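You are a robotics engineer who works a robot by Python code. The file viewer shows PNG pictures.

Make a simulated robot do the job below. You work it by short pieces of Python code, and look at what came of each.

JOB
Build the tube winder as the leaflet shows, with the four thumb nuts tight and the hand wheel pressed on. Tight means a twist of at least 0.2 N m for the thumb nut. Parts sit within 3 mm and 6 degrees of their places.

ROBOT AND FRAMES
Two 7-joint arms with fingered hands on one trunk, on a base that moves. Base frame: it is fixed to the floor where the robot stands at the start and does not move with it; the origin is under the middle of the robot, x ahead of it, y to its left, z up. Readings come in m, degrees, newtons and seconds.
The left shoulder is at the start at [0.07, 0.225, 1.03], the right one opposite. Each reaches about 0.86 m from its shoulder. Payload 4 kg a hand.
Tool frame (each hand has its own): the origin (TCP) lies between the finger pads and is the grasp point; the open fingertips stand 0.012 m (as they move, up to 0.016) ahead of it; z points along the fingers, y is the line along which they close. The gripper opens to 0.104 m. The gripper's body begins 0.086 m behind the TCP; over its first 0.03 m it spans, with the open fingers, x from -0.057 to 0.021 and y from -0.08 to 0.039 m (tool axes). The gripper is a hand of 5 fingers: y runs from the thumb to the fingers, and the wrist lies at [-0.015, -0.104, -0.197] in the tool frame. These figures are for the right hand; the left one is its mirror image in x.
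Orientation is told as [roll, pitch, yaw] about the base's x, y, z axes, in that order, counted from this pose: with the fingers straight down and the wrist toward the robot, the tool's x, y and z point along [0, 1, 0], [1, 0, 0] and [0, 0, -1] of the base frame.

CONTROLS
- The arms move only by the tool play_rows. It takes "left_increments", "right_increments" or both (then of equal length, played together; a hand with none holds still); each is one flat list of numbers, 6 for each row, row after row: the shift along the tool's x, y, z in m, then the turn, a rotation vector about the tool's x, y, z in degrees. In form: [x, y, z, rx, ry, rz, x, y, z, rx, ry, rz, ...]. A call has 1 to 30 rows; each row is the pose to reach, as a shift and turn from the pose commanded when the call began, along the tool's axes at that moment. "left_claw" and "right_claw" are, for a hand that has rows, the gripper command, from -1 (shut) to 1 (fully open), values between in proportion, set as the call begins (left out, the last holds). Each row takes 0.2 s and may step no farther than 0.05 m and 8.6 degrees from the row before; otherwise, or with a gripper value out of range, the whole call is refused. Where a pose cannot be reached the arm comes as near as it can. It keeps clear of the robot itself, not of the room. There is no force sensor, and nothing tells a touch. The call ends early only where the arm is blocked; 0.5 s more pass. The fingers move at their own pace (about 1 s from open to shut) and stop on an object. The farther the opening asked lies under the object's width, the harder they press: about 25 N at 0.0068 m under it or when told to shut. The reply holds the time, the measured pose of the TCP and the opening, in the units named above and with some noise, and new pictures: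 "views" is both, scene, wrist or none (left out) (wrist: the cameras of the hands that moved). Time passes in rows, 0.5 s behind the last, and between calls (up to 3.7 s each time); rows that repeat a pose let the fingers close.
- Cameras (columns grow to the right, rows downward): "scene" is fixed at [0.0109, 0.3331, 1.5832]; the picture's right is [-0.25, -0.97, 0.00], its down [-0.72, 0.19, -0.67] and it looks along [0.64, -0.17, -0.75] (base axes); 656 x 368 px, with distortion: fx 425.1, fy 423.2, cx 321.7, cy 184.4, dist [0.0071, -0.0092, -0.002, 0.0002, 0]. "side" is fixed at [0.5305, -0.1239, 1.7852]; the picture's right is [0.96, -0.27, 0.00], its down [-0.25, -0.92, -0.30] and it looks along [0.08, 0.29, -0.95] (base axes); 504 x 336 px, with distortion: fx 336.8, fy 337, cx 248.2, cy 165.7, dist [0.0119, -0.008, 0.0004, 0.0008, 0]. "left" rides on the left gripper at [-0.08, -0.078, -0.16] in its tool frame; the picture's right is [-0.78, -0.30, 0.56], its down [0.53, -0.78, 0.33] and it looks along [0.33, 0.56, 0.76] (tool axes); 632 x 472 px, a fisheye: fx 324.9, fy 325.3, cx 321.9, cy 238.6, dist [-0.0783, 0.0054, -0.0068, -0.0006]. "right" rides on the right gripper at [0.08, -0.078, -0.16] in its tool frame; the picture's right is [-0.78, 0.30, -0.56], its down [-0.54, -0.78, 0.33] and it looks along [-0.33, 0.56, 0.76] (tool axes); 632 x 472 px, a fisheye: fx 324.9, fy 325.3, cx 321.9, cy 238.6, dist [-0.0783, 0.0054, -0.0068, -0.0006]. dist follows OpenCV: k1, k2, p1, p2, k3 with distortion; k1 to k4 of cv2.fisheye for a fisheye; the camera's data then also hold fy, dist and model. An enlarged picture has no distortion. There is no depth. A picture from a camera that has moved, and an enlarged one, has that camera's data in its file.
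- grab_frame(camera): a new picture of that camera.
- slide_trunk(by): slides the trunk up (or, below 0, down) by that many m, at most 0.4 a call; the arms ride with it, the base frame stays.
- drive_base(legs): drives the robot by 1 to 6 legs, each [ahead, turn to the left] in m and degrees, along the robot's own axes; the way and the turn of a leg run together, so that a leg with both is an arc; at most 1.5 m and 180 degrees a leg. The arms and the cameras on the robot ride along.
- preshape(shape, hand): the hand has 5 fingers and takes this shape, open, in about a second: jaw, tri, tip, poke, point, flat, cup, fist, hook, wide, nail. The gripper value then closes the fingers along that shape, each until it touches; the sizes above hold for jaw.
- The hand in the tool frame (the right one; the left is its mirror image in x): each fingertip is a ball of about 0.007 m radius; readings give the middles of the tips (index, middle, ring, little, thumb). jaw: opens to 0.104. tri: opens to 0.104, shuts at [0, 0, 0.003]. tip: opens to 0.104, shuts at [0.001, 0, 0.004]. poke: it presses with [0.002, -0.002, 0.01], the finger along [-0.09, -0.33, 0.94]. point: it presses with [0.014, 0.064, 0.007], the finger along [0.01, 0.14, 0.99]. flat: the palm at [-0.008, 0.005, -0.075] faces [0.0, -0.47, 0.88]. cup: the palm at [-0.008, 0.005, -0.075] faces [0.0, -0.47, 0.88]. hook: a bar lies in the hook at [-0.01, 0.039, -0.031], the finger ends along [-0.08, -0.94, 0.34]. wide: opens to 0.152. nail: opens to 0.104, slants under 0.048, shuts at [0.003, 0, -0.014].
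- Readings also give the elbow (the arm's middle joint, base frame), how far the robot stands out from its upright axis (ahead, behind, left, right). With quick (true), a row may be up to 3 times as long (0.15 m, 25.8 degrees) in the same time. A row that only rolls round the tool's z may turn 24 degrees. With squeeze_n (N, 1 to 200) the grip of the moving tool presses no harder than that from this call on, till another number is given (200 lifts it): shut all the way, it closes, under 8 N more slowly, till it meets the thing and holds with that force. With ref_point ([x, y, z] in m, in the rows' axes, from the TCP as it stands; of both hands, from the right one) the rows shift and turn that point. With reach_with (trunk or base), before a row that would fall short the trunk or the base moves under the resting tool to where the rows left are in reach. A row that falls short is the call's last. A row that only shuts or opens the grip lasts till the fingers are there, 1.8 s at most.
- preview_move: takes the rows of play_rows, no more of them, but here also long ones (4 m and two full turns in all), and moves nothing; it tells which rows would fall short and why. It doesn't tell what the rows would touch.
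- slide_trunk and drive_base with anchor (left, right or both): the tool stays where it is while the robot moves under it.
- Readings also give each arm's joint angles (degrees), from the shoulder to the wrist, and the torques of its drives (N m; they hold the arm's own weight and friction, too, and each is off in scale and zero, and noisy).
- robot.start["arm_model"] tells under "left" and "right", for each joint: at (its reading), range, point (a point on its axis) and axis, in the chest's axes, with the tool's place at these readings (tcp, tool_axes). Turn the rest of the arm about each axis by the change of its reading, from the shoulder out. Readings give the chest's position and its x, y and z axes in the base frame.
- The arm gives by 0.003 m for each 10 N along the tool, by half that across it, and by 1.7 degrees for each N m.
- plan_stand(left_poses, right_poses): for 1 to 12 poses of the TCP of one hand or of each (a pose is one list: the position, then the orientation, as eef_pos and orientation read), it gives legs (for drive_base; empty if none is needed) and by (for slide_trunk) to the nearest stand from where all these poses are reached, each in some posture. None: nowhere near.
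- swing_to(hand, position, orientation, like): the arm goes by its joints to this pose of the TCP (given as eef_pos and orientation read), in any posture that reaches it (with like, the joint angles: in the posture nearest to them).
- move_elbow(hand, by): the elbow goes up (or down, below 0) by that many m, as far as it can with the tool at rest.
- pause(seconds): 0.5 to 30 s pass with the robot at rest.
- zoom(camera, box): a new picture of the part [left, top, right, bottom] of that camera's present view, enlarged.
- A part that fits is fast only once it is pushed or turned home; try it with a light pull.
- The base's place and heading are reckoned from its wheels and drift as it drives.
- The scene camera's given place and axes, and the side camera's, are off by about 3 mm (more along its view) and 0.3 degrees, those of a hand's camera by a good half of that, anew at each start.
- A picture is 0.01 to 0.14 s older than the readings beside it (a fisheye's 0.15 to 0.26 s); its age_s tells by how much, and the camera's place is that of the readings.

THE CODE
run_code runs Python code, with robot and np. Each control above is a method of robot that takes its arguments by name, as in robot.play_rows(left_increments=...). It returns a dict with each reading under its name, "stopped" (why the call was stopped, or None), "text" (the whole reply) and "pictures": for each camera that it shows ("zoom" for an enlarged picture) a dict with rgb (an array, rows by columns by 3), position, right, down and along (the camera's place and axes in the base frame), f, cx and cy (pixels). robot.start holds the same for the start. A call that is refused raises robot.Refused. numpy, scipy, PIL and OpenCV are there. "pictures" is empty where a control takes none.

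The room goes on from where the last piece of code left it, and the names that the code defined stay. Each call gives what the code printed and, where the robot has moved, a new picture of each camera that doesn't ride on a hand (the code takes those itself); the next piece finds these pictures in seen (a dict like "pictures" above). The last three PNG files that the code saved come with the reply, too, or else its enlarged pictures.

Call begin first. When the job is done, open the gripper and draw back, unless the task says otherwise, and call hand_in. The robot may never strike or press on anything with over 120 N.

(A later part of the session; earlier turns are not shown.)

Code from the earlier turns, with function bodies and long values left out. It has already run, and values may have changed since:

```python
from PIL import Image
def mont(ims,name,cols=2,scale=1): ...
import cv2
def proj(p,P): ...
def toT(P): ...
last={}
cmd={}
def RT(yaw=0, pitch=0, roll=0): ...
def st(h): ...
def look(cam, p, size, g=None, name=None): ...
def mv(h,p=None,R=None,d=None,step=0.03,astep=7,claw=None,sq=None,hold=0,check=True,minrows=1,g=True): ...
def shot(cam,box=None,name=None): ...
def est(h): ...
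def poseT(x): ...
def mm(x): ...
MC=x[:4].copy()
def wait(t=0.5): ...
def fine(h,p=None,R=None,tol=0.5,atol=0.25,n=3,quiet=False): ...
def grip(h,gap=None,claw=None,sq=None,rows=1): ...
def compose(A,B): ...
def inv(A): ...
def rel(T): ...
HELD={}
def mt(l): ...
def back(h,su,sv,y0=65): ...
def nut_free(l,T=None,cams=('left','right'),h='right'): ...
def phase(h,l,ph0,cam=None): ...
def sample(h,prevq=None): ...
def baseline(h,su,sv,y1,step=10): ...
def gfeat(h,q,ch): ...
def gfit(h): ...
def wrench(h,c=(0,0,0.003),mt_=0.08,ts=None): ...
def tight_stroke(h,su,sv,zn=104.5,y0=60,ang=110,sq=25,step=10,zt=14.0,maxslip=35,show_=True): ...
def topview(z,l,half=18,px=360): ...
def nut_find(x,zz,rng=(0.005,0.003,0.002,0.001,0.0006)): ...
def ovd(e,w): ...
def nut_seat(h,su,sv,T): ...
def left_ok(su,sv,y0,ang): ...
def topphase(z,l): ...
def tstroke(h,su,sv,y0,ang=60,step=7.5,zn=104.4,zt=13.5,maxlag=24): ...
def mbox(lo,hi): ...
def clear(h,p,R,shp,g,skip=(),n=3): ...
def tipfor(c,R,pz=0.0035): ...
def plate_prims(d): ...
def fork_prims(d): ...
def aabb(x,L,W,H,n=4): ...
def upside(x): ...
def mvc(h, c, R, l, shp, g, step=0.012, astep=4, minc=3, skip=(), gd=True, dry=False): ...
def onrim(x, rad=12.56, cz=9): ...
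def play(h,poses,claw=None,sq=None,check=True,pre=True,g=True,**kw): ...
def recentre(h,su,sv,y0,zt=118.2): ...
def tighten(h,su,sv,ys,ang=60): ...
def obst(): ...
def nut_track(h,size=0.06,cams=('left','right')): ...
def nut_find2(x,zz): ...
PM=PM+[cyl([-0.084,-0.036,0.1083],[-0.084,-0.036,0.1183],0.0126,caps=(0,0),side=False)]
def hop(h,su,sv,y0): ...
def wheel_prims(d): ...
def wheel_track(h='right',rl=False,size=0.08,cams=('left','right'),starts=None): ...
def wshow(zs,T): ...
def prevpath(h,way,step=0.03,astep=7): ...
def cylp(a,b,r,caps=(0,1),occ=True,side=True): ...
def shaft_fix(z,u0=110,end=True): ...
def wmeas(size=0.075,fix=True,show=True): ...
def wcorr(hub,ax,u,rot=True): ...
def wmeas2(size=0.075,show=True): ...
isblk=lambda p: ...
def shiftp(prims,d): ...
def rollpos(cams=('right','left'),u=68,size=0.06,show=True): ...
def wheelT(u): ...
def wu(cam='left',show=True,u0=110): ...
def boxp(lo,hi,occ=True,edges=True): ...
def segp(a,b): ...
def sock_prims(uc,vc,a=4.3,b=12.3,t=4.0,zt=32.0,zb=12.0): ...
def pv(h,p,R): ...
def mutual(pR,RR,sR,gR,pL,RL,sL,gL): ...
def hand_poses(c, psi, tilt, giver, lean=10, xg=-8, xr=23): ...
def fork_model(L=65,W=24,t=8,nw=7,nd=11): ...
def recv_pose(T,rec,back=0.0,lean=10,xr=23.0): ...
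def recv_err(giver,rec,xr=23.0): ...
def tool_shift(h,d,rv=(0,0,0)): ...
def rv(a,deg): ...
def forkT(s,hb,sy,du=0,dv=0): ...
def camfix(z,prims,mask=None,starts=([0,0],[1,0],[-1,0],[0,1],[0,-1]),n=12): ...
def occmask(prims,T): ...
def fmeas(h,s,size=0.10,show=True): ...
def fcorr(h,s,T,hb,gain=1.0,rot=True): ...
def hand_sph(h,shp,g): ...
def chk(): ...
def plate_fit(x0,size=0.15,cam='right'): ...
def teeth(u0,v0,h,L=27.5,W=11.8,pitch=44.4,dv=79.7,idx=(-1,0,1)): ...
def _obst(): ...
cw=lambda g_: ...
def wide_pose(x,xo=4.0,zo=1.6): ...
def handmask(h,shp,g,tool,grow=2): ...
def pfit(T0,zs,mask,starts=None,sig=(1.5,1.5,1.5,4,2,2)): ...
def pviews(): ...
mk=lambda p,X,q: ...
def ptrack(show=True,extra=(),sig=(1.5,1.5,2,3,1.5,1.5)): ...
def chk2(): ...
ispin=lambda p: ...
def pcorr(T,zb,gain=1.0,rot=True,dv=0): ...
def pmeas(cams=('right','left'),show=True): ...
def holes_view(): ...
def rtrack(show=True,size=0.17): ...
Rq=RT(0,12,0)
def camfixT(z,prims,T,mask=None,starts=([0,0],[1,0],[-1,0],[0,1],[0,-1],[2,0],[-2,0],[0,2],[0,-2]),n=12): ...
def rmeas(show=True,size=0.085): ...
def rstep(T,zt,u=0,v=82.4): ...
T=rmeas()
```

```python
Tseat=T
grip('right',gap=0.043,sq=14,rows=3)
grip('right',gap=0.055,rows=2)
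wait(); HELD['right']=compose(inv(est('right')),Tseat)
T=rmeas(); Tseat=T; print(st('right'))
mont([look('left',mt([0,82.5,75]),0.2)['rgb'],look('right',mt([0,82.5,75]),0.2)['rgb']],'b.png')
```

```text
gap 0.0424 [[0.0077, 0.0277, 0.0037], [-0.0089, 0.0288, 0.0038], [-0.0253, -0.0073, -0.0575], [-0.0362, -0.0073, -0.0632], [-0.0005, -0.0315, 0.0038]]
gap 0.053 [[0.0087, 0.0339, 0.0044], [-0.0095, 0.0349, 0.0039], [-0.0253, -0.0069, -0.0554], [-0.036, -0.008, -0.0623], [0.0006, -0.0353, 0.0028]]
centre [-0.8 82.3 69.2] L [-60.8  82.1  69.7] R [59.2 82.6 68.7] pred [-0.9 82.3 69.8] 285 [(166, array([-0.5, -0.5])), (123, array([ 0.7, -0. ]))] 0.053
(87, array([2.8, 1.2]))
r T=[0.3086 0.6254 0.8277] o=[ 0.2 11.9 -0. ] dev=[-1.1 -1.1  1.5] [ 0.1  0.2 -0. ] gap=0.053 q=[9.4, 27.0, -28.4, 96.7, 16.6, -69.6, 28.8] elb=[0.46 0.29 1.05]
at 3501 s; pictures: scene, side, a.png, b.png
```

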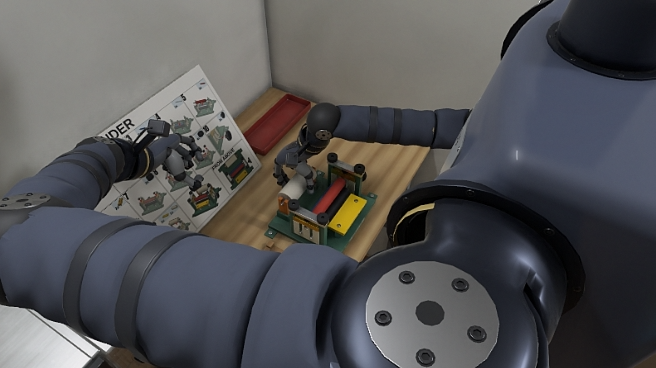

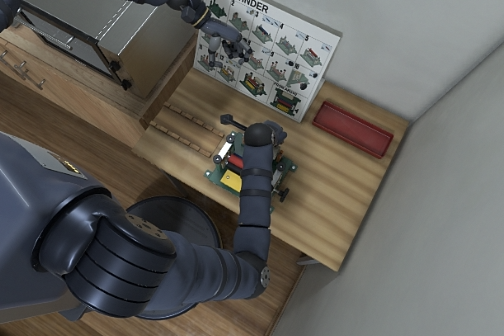

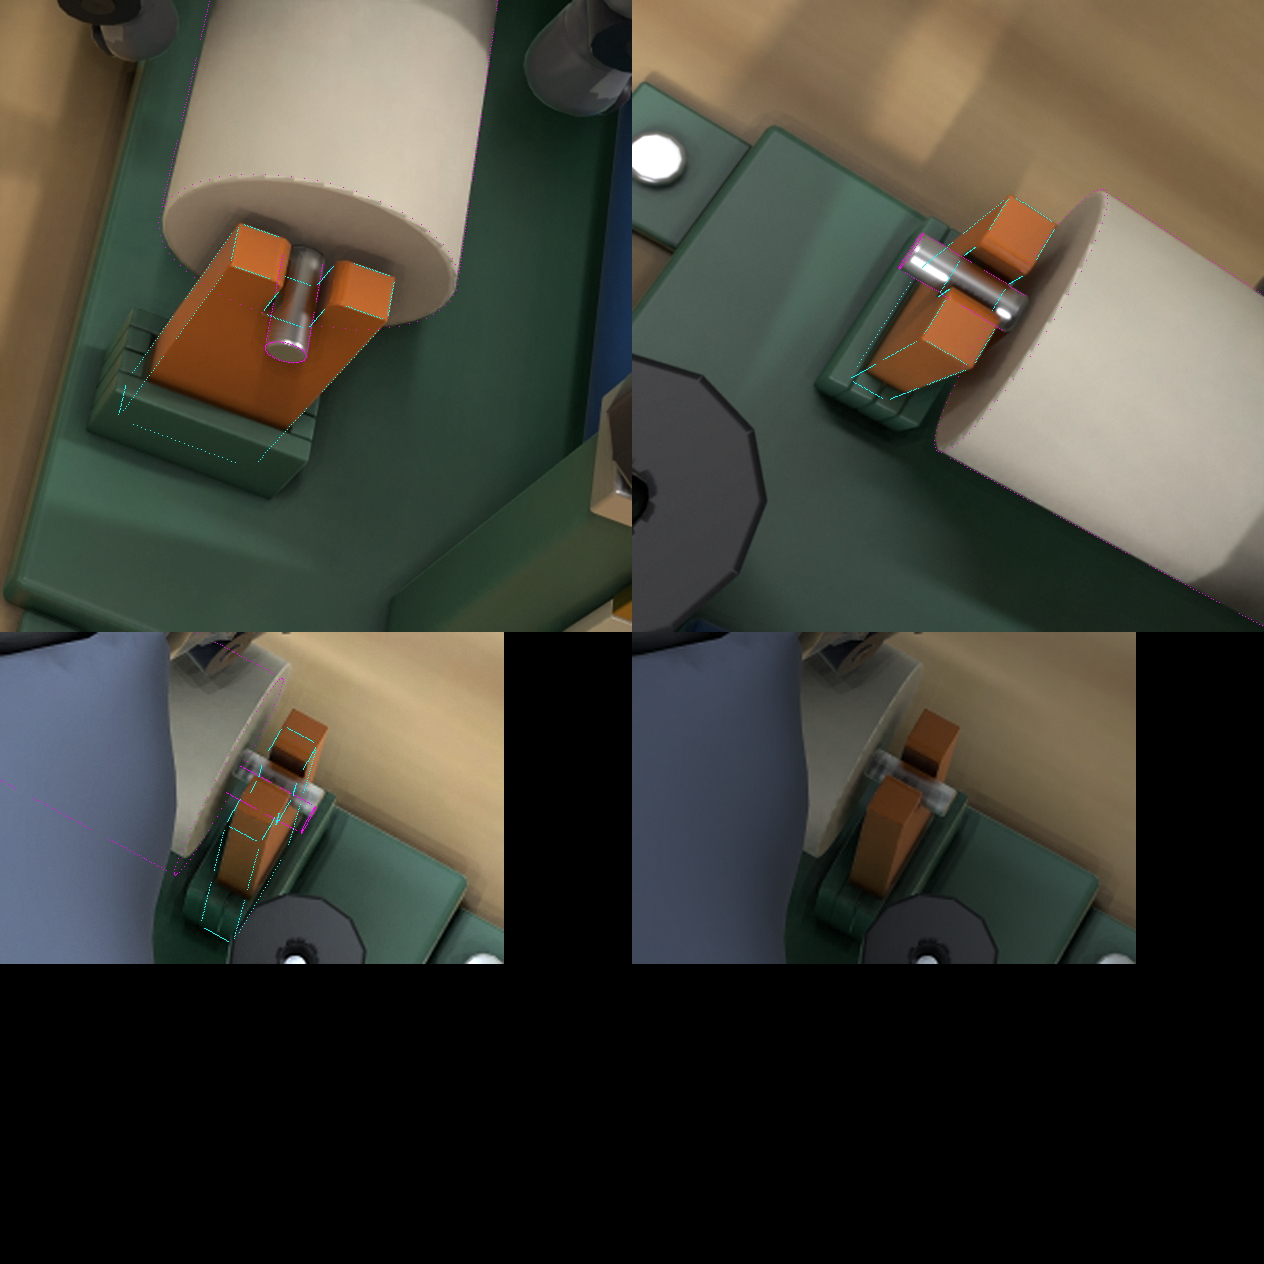

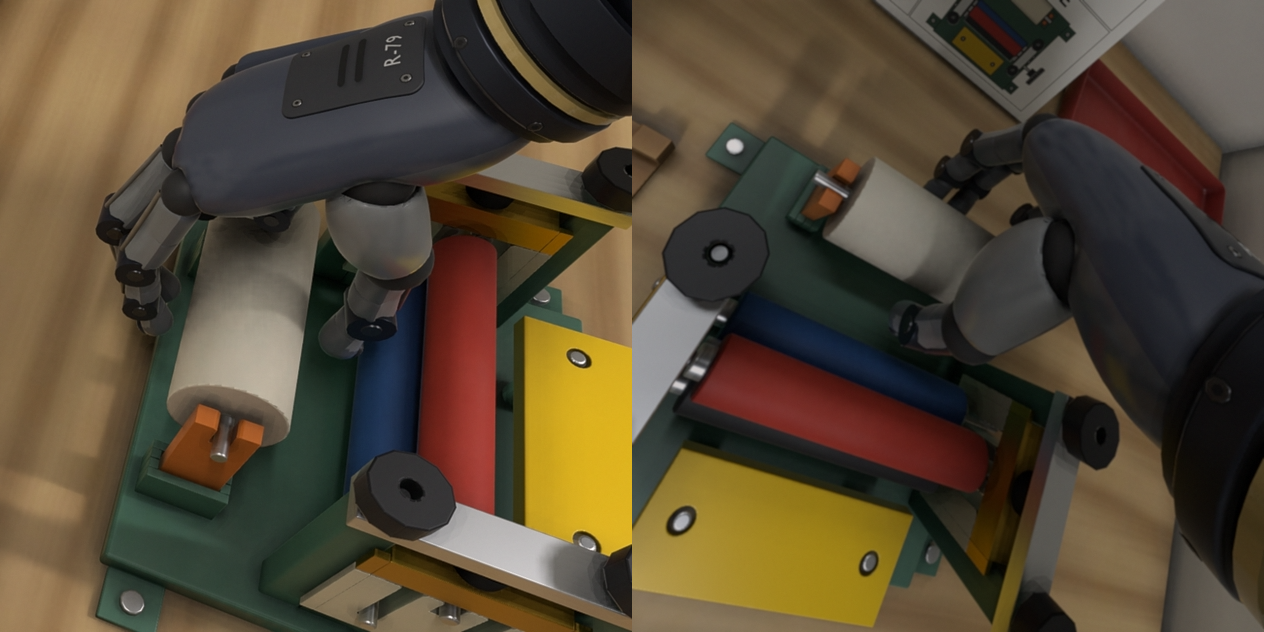

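```python
mv('right',d=[0,0,0.03],step=0.005)
mv('right',d=[0,0,0.10],step=0.015)
wait(); print(st('right'))
mont([look('left',mt([0,30,60]),0.3)['rgb'],look('right',mt([0,30,60]),0.3)['rgb'],look('scene',mt([0,30,60]),0.4)['rgb'],look('side',mt([0,30,60]),0.4)['rgb']],'b.png')
```

```text
r T=[0.311  0.6272 0.9561] o=[ 0.2 11.9 -0. ] dev=[ 1.2  0.7 -0.1] [ 0.1  0.2 -0. ] gap=0.0534 q=[16.0, 30.3, -23.8, 113.7, 23.8, -91.1, 30.3] elb=[0.48 0.32 1.07]
at 3505 s; pictures: scene, side, b.png
```

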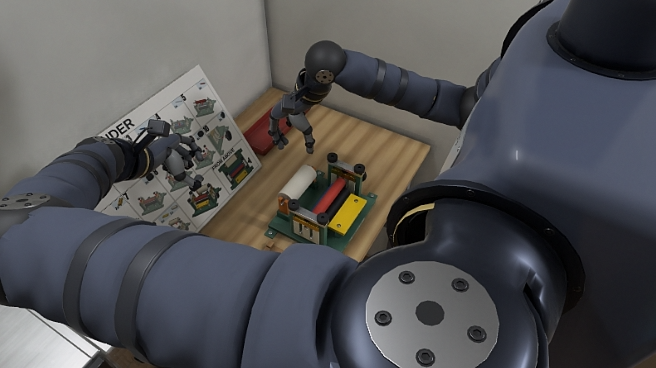

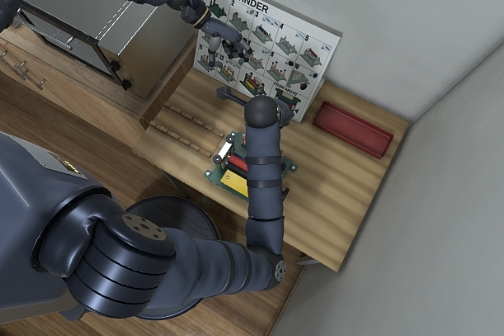

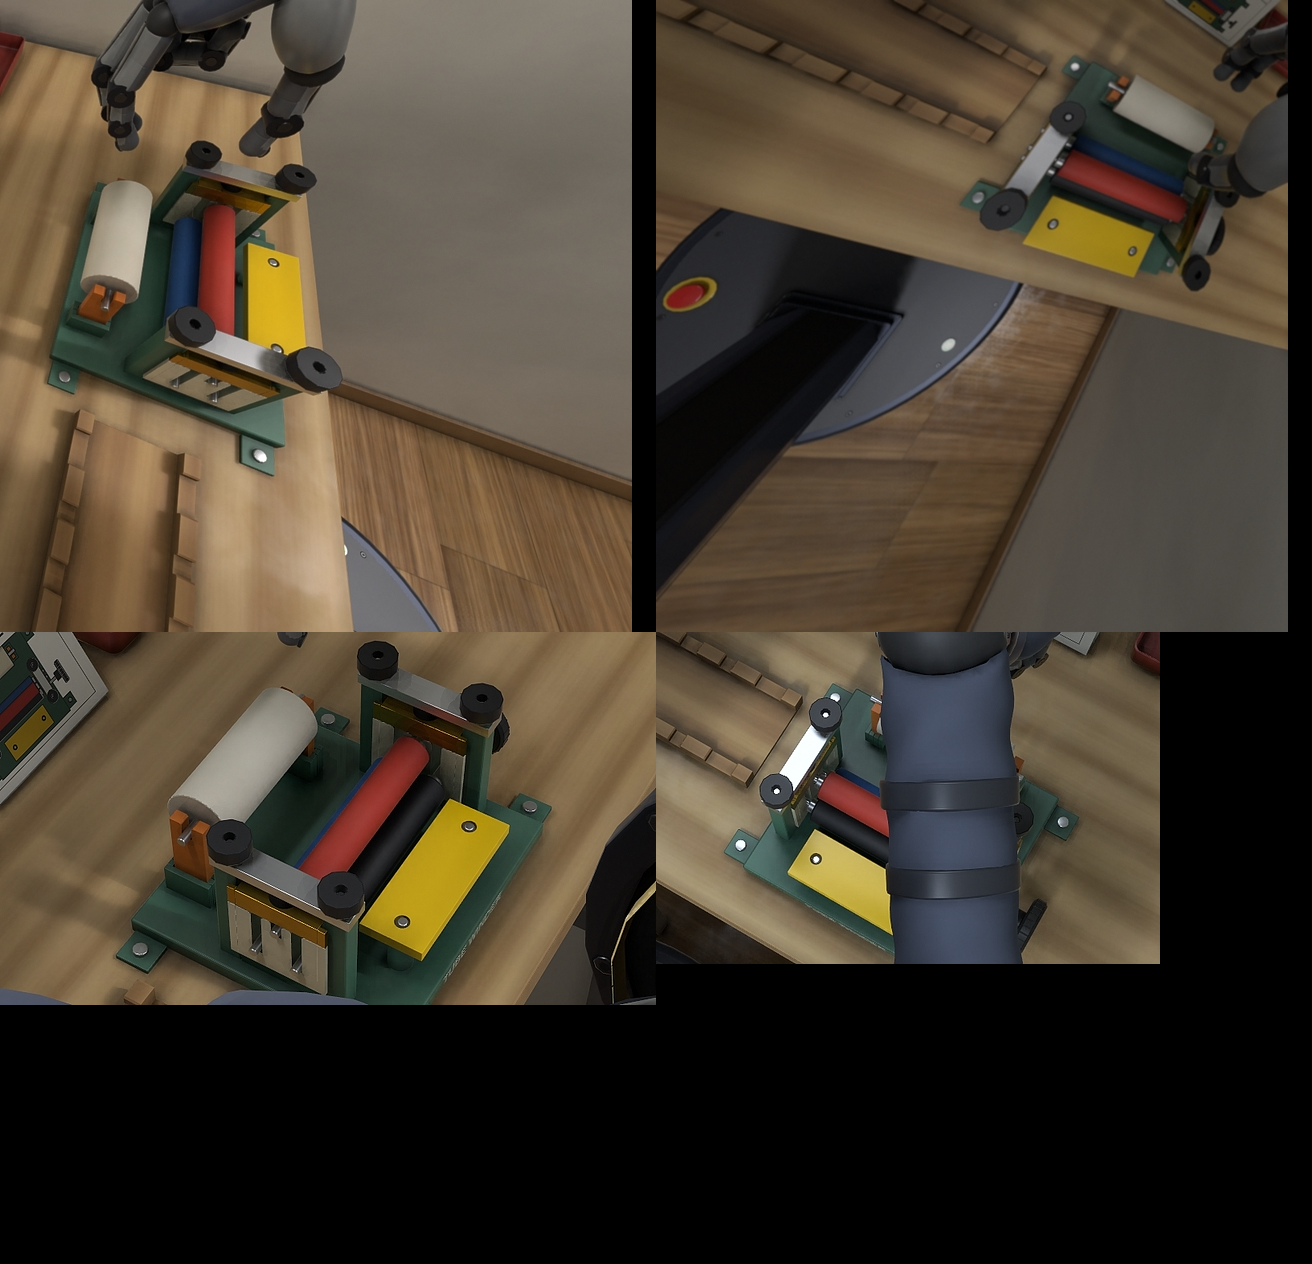

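```python
wl=[([0.08,0.66,1.02],RT(-50,0,-35)),([0.0,0.50,1.06],RT(-45,0,-15))]
print(prevpath('left',wl))
for p,R in wl: print(clear('left',p,R,'nail',42,(),2))
wr=[([0.36,0.62,0.99],RT(0,12,0)),([0.47,0.60,0.99],RT(-10,12,0))]
print(prevpath('right',wr))
for p,R in wr: print(clear('right',p,R,'tri',55,(),2))
```

```text
(11, 'every row is in reach', [])
[(108, 'oven', (40, -62, -128)), (179, 'leaflet', (43, 35, -38))]
[(112, 'oven', (42, 9, -37)), (260, 'nut-84,-36', (-4, 44, -17))]
(7, 'every row is in reach', [])
[(109, 'nut84,36', (0, -34, 3)), (123, 'sideR', (-9, 34, 3))]
[(117, 'nut84,36', (8, 34, 3)), (129, 'nut84,-36', (0, -34, 3))]
at 3505 s; pictures: scene, side
```

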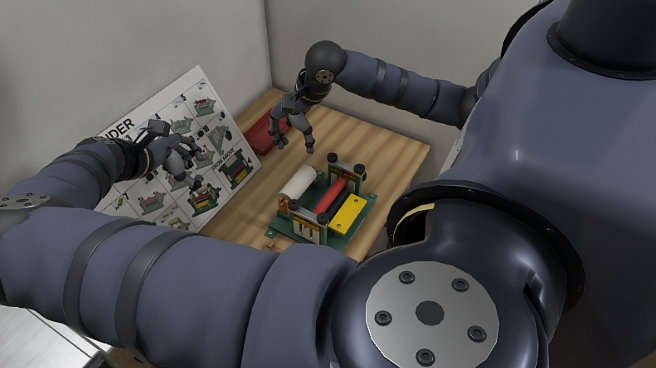

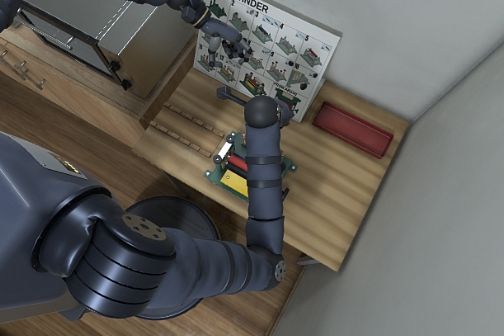

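```python
for p,R in wl: mv('left',p=p,R=R,step=0.02,astep=5)
for p,R in wr: mv('right',p=p,R=R,step=0.02,astep=5)
wait(); print(st('left')); print(st('right'))
z1=look('side',mt([10,20,60]),0.36); z2=look('side',[0.27,0.81,0.81],0.22); z3=look('side',[0.13,0.81,0.81],0.22); z4=look('scene',mt([10,20,60]),0.38)
def big(a,f=1.25): return cv2.resize(a,None,fx=f,fy=f,interpolation=cv2.INTER_CUBIC)
mont([big(z1['rgb']),big(z2['rgb']),big(z3['rgb']),z4['rgb']],'a.png')
zz=look('right',mt([60,10,60]),0.28); mont([zz['rgb'],shot('right')['rgb']],'b.png')
```

```text
PREVIEW left hand would fall short: row 6, 7, 8, 9, 10 (row 6: joint 3, 7 at its end (1 is at the shoulder); short by 0.008 m and 1.0 degrees; another posture of the arm reaches the last pose; with reach_with the robot looks for a place from which the rows are in reach)
left fingertips at the last pose, as now bent (base frame): [[0.387, 0.352, 1.074], [0.355, 0.372, 1.103], [0.353, 0.389, 1.108], [0.352, 0.403, 1.11], [0.33, 0.353, 1.075]]
Traceback (most recent call last):
  File "code17", line 32, in mv
    return play(h,ps,claw,sq,check,g=g)
  File "code217", line 8, in play
    return _play_g(h,poses,claw,sq,check,pre,g,**kw)
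  File "code24", line 9, in play
    if h=='left': return _play(h,poses,claw,sq,check,pre,**kw)
                         ~~~~~^^^^^^^^^^^^^^^^^^^^^^^^^^^^^^^^
  File "code14", line 10, in play
    print('PREVIEW',t[:700]); raise Stop('preview')
                              ^^^^^^^^^^^^^^^^^^^^^
Stop: preview
at 3506 s; pictures: scene, side
```

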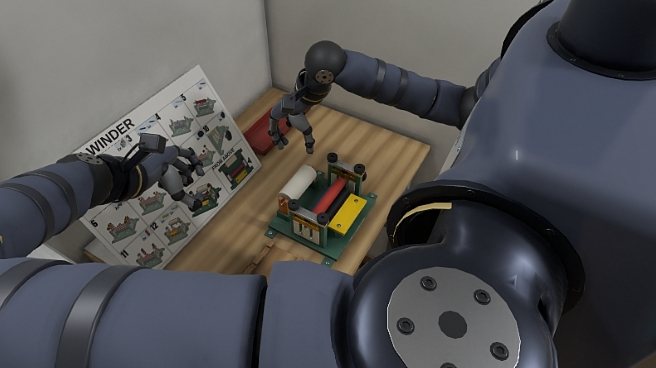

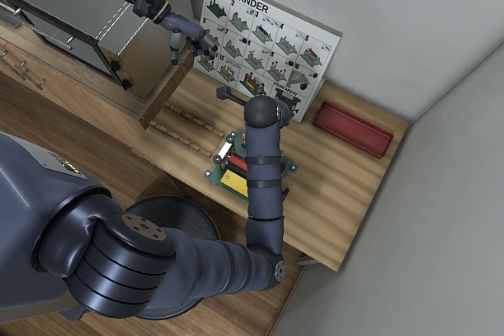

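```python
for p,R in wr: mv('right',p=p,R=R,step=0.02,astep=5)
wait(); print(st('left')); print(st('right'))
z1=look('side',mt([10,20,60]),0.36); z2=look('side',[0.27,0.81,0.81],0.22); z3=look('side',[0.13,0.81,0.81],0.22); z4=look('scene',mt([10,20,60]),0.38)
def big(a,f=1.25): return cv2.resize(a,None,fx=f,fy=f,interpolation=cv2.INTER_CUBIC)
mont([big(z1['rgb']),big(z2['rgb']),big(z3['rgb']),z4['rgb']],'a.png')
zz=look('right',mt([60,10,60]),0.28); mont([zz['rgb'],shot('right')['rgb']],'b.png')
```

```text
l T=[0.0812 0.6631 1.022 ] o=[-34.8   0.1 -49.9] dev=[1.2 3.1 2. ] [0.1 0.2 0.1] gap=0.0425 q=[92.2, 31.3, -123.6, 87.3, -24.3, 26.4, 148.4] elb=[-0.29  0.53  1.34]
r T=[0.4708 0.5999 0.9878] o=[  0.2  12.1 -10.2] dev=[ 0.8 -0.1 -2.2] [-0.1  0.2 -0.2] gap=0.0534 q=[4.0, 45.7, -1.2, 114.2, 38.2, -87.3, 26.1] elb=[0.55 0.25 1.11]
at 3511 s; pictures: scene, side, a.png, b.png
```

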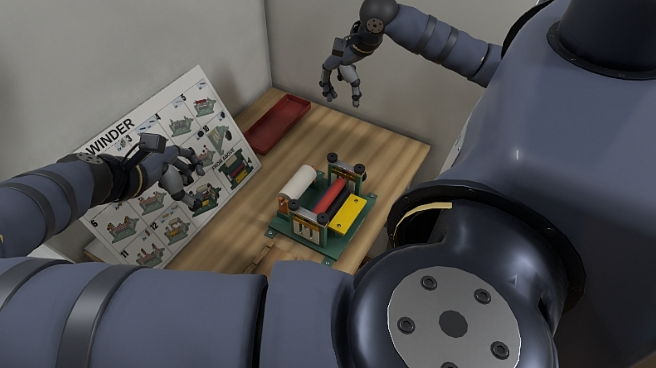

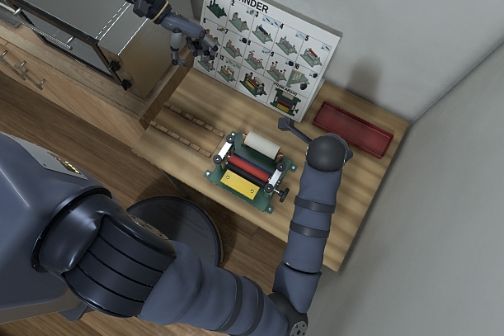

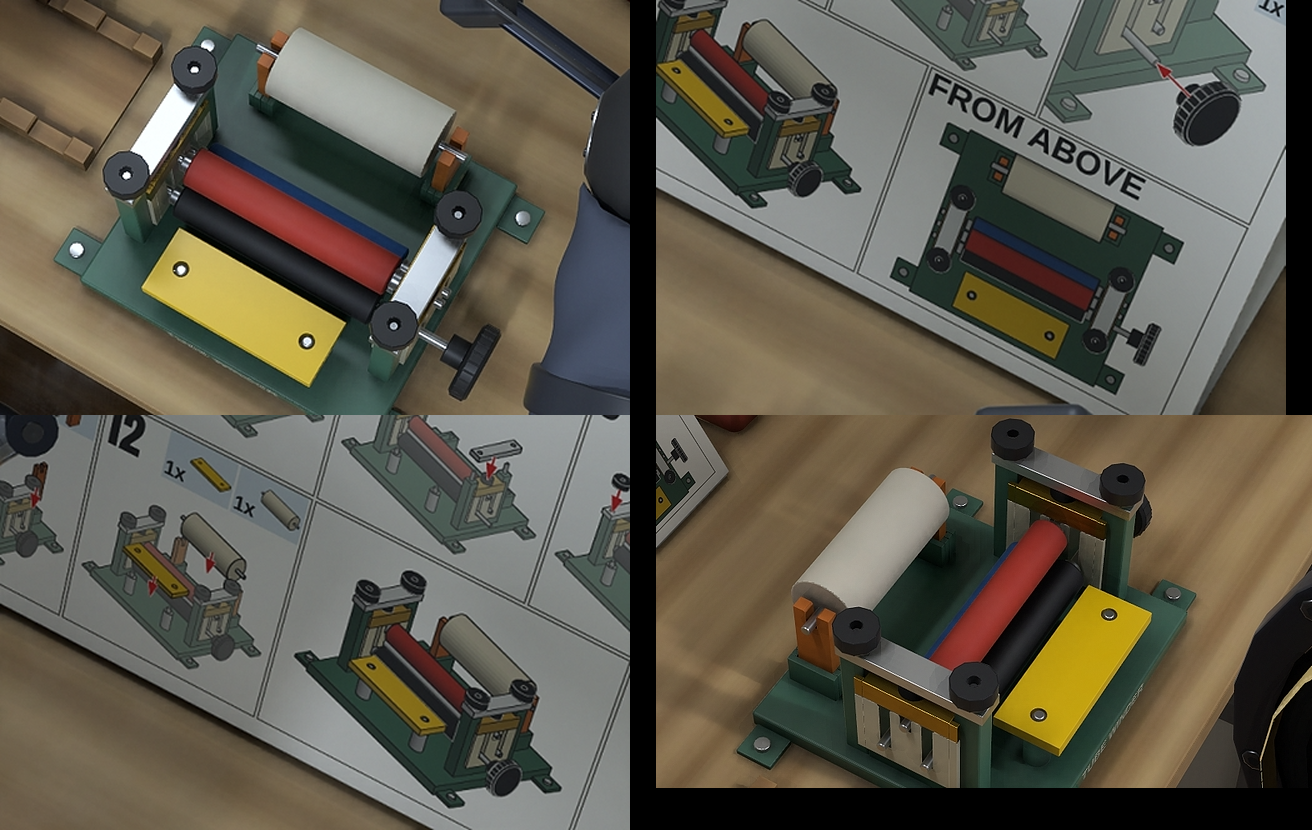

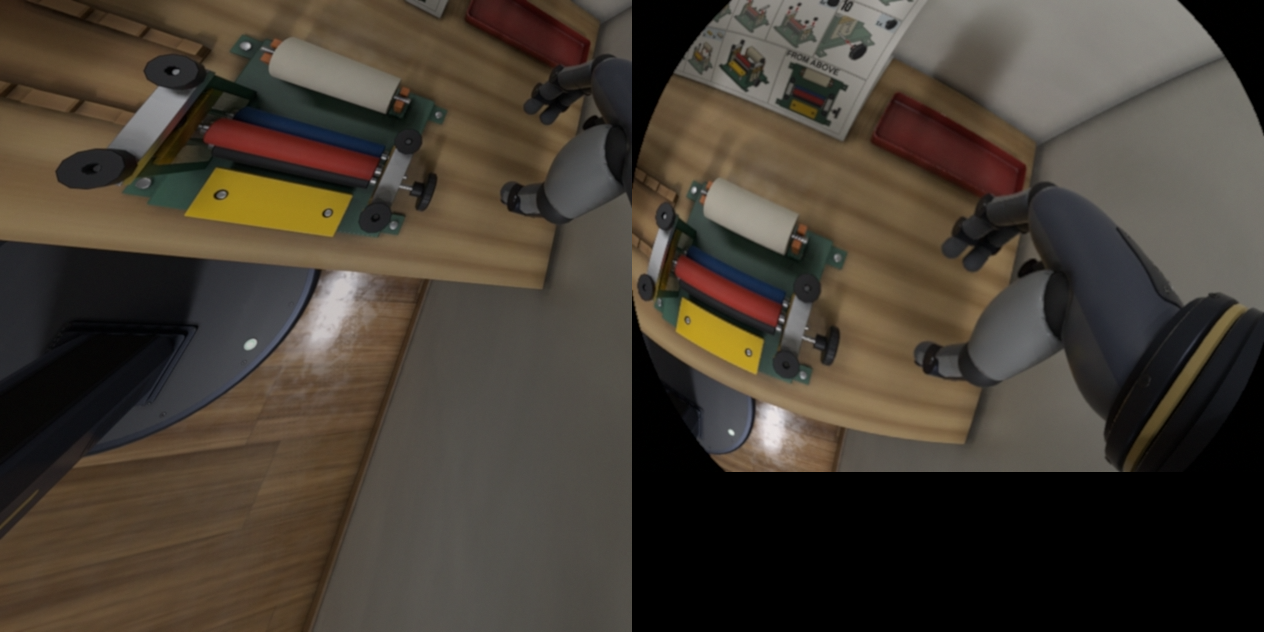

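```python
zl=look('side',[0.30,0.795,0.785],0.14); zm=look('side',mt([10,20,50]),0.36)
mont([big(zl['rgb'],2.4)],'a.png')
print(zl['rgb'].shape)
# own top view, rectified at several heights
def rect(z,h,S=3.0):
    us=np.arange(-135,150,1/S); vs=np.arange(125,-105,-1/S); U,V=np.meshgrid(us,vs)
    M=poseT(mm(MC)); X=M[0]+(np.c_[U.ravel(),V.ravel(),np.full(U.size,h)]/1000)@M[1].T
    uv=proj(z,X).reshape(*U.shape,2).astype(np.float32); return cv2.remap(z['rgb'],uv[...,0],uv[...,1],cv2.INTER_CUBIC)
print(camfix(zm,PM,starts=([0,0],[2,0],[4,0],[2,-2],[4,-2],[3,2],[0,-3],[3,-4])))
Image.fromarray(rect(zm,42.4)).save('b.png')
```

```text
(332, 504, 3)
(609, array([ 4.1, -1.8]))
at 3511 s; pictures: b.png
```

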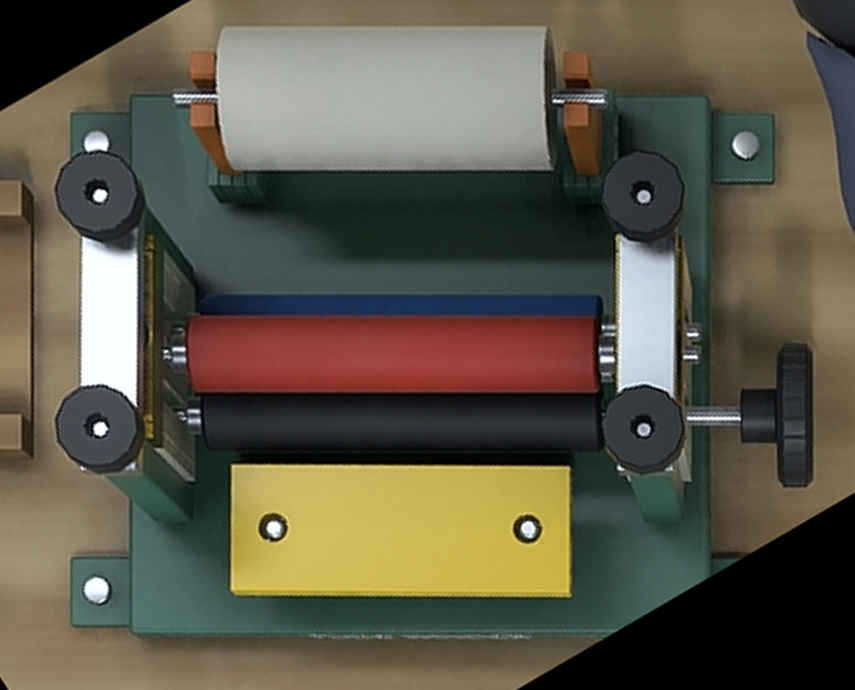

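```python
zl=look('side',[0.295,0.80,0.795],0.17)
Image.fromarray(big(zl['rgb'],2.4)).save('c.png')
```

```text
at 3511 s; pictures: c.png
```

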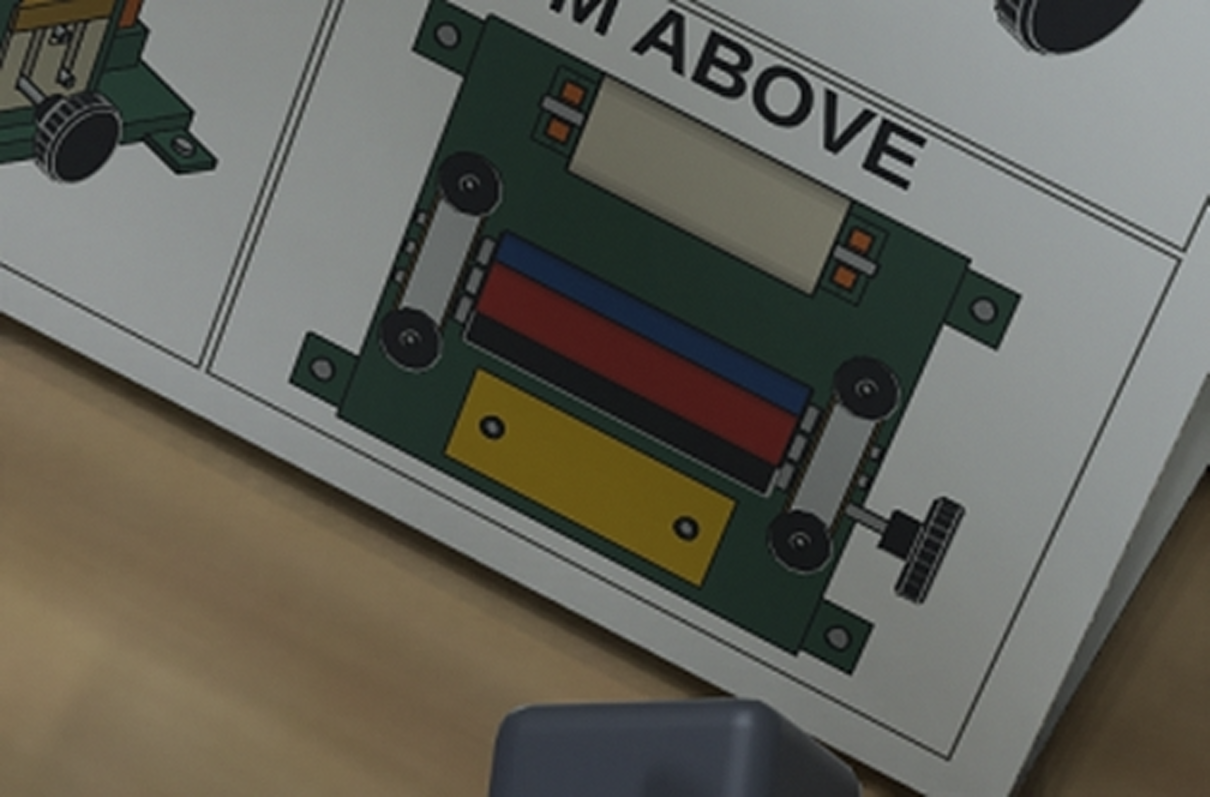

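```python
src=np.float32([[470,184],[867,389],[800,541],[410,339]]); dst=np.float32([[-84,36],[84,36],[84,-36],[-84,-36]])
Hh=cv2.getPerspectiveTransform(src,dst); f=lambda p:np.round(cv2.perspectiveTransform(np.float32([p]),Hh)[0],1)
print('feet',f([[447,35],[984,310],[838,638],[322,369]]))
print('hub',f([[897,509],[878,545]]),'wheel inner',f([[940,496],[895,591]]),'outer',f([[965,507],[920,604]]))
print('roll',f([[605,75],[852,202],[812,295],[568,170]]),'plate',f([[482,369],[736,501],[700,586],[445,455]]))
S=3.0; A=np.array([[S,0,135*S],[0,-S,125*S],[0,0,1]])@Hh
W=cv2.warpPerspective(big(zl['rgb'],2.4),A,(855,690)); W=np.clip(W*1.6,0,255).astype(np.uint8)
Image.fromarray(np.hstack([W,rect(zm,42.4)])).save('b.png')
print(rollpos(cams=('right',),show=False))
```

```text
feet [[-112.2   87.6]
 [ 111.9   88.2]
 [ 112.4  -66.5]
 [-111.7  -66. ]]
hub [[112.7  -4. ]
 [111.8 -21.8]] wheel inner [[125.5   9.6]
 [124.9 -36.3]] outer [[135.8  10.3]
 [135.6 -36.3]]
roll [[-51.7 102.9]
 [ 51.  102.9]
 [ 51.   60.7]
 [-51.5  60.4]] plate [[-53.9 -33.1]
 [ 55.5 -33.3]
 [ 55.7 -74.3]
 [-55.  -74.9]]
Traceback (most recent call last):
  File "code363", line 9, in <module>
    print(rollpos(cams=('right',),show=False))
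          ~~~~~~~^^^^^^^^^^^^^^^^^^^^^^^^^^^^
  File "code269", line 7, in rollpos
    z=look(cam,mt([u,-13.5,42.4]),size); M=poseT(mm(MC))
  File "code13", line 5, in look
    g=g or shot(cam); P=frT(p); u,v=proj(g,P)[0]; d=np.linalg.norm(P-g['position'])
           ~~~~^^^^^
  File "code20", line 22, in shot
    P,R=src(cam,dict(g=p,r=last),'all'); p['tool']=(P,R)
        ~~~^^^^^^^^^^^^^^^^^^^^^^^^^^^^
TypeError: 'numpy.ndarray' object is not callable
at 3511 s; pictures: b.png
```

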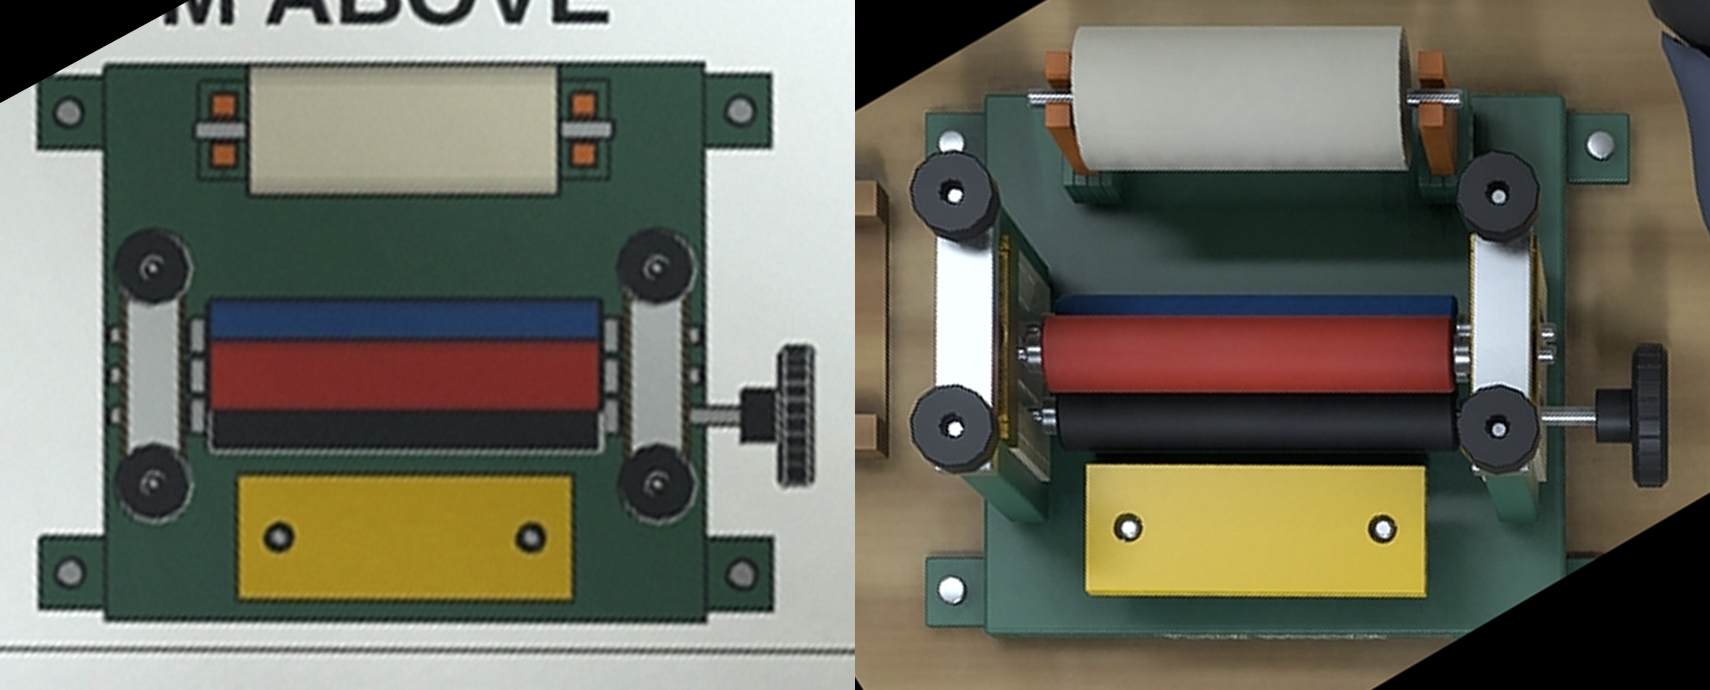

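```python
import linecache, ast
found=None
for k in list(linecache.cache):
    if str(k).startswith('code'):
        s=''.join(linecache.cache[k][2])
        if 'def src(' in s:
            for nd in ast.parse(s).body:
                if isinstance(nd,ast.FunctionDef) and nd.name=='src': found=ast.get_source_segment(s,nd)
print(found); exec(found,globals())
print(clear('right',toT(cmd['right'][0]),cmd['right'][1],'tri',104,(),1),clear('left',toT(cmd['left'][0]),cmd['left'][1],'nail',104,(),1))
grip('right',claw=1,sq=200,rows=3); grip('left',claw=1,sq=200,rows=3); wait(2)
zm=look('side',mt([10,20,50]),0.36); print(camfix(zm,PM,starts=([4,-2],[3,-1],[5,-2])))
def lines(im,us):
    im=im.copy()
    for u in us: x=int(round((u+135)*3)); im[::6,x]=(0,255,255); im[1::6,x]=(0,255,255)
    return im
Image.fromarray(np.vstack([lines(rect(zm,62.2),[-65,65])[280:460],lines(rect(zm,70),[-52,52,-70,70])[30:230],lines(rect(zm,42.4),[-65,65])[280:500]])).save('c.png')
rollpos(cams=('right',),show=False)
mont([look('scene',mt([-84,0,105]),0.14)['rgb'],look('scene',mt([84,0,105]),0.14)['rgb']],'a.png')
```

```text
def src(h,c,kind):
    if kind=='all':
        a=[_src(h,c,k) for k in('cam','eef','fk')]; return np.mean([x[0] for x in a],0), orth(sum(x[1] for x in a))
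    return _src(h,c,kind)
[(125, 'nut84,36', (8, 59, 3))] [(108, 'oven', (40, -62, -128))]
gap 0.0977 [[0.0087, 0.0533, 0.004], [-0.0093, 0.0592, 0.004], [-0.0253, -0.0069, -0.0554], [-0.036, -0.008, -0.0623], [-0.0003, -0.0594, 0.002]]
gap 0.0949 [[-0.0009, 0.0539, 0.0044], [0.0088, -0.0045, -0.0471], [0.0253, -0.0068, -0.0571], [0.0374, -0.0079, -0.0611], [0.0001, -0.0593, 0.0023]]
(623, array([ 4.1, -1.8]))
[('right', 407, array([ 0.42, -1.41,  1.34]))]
at 3529 s; pictures: scene, side, c.png, a.png
```

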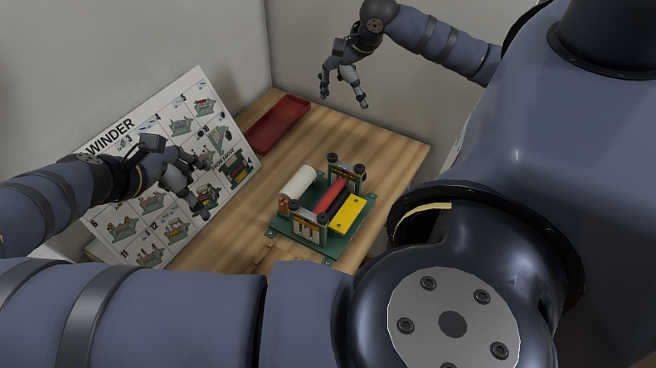

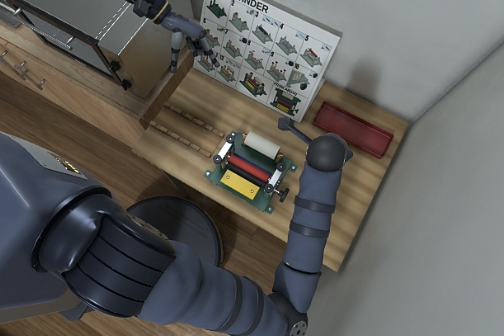

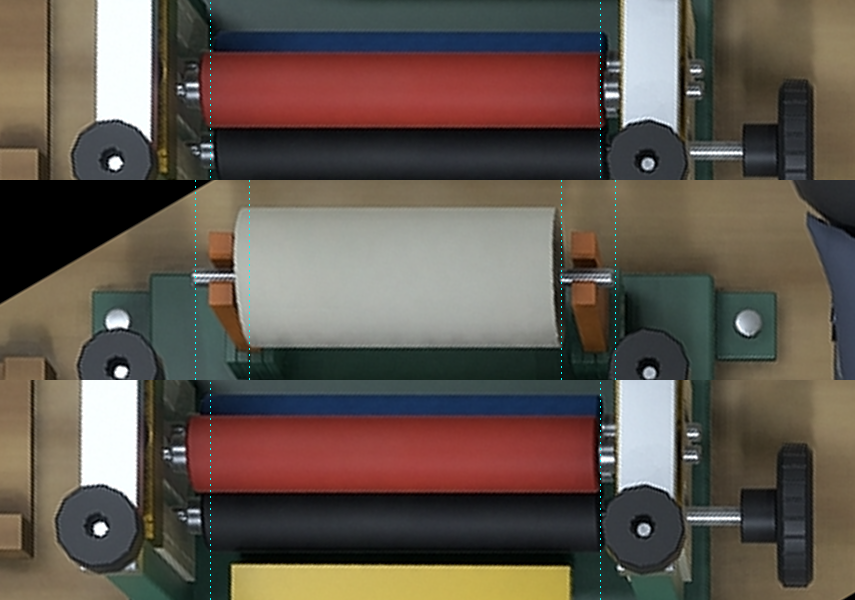

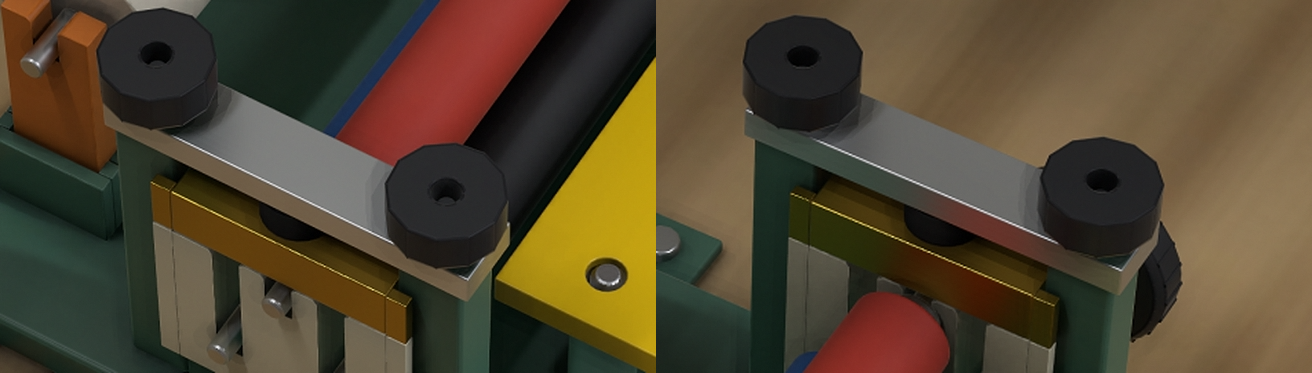

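Request:
hand_in()

```text
Handed in.
```

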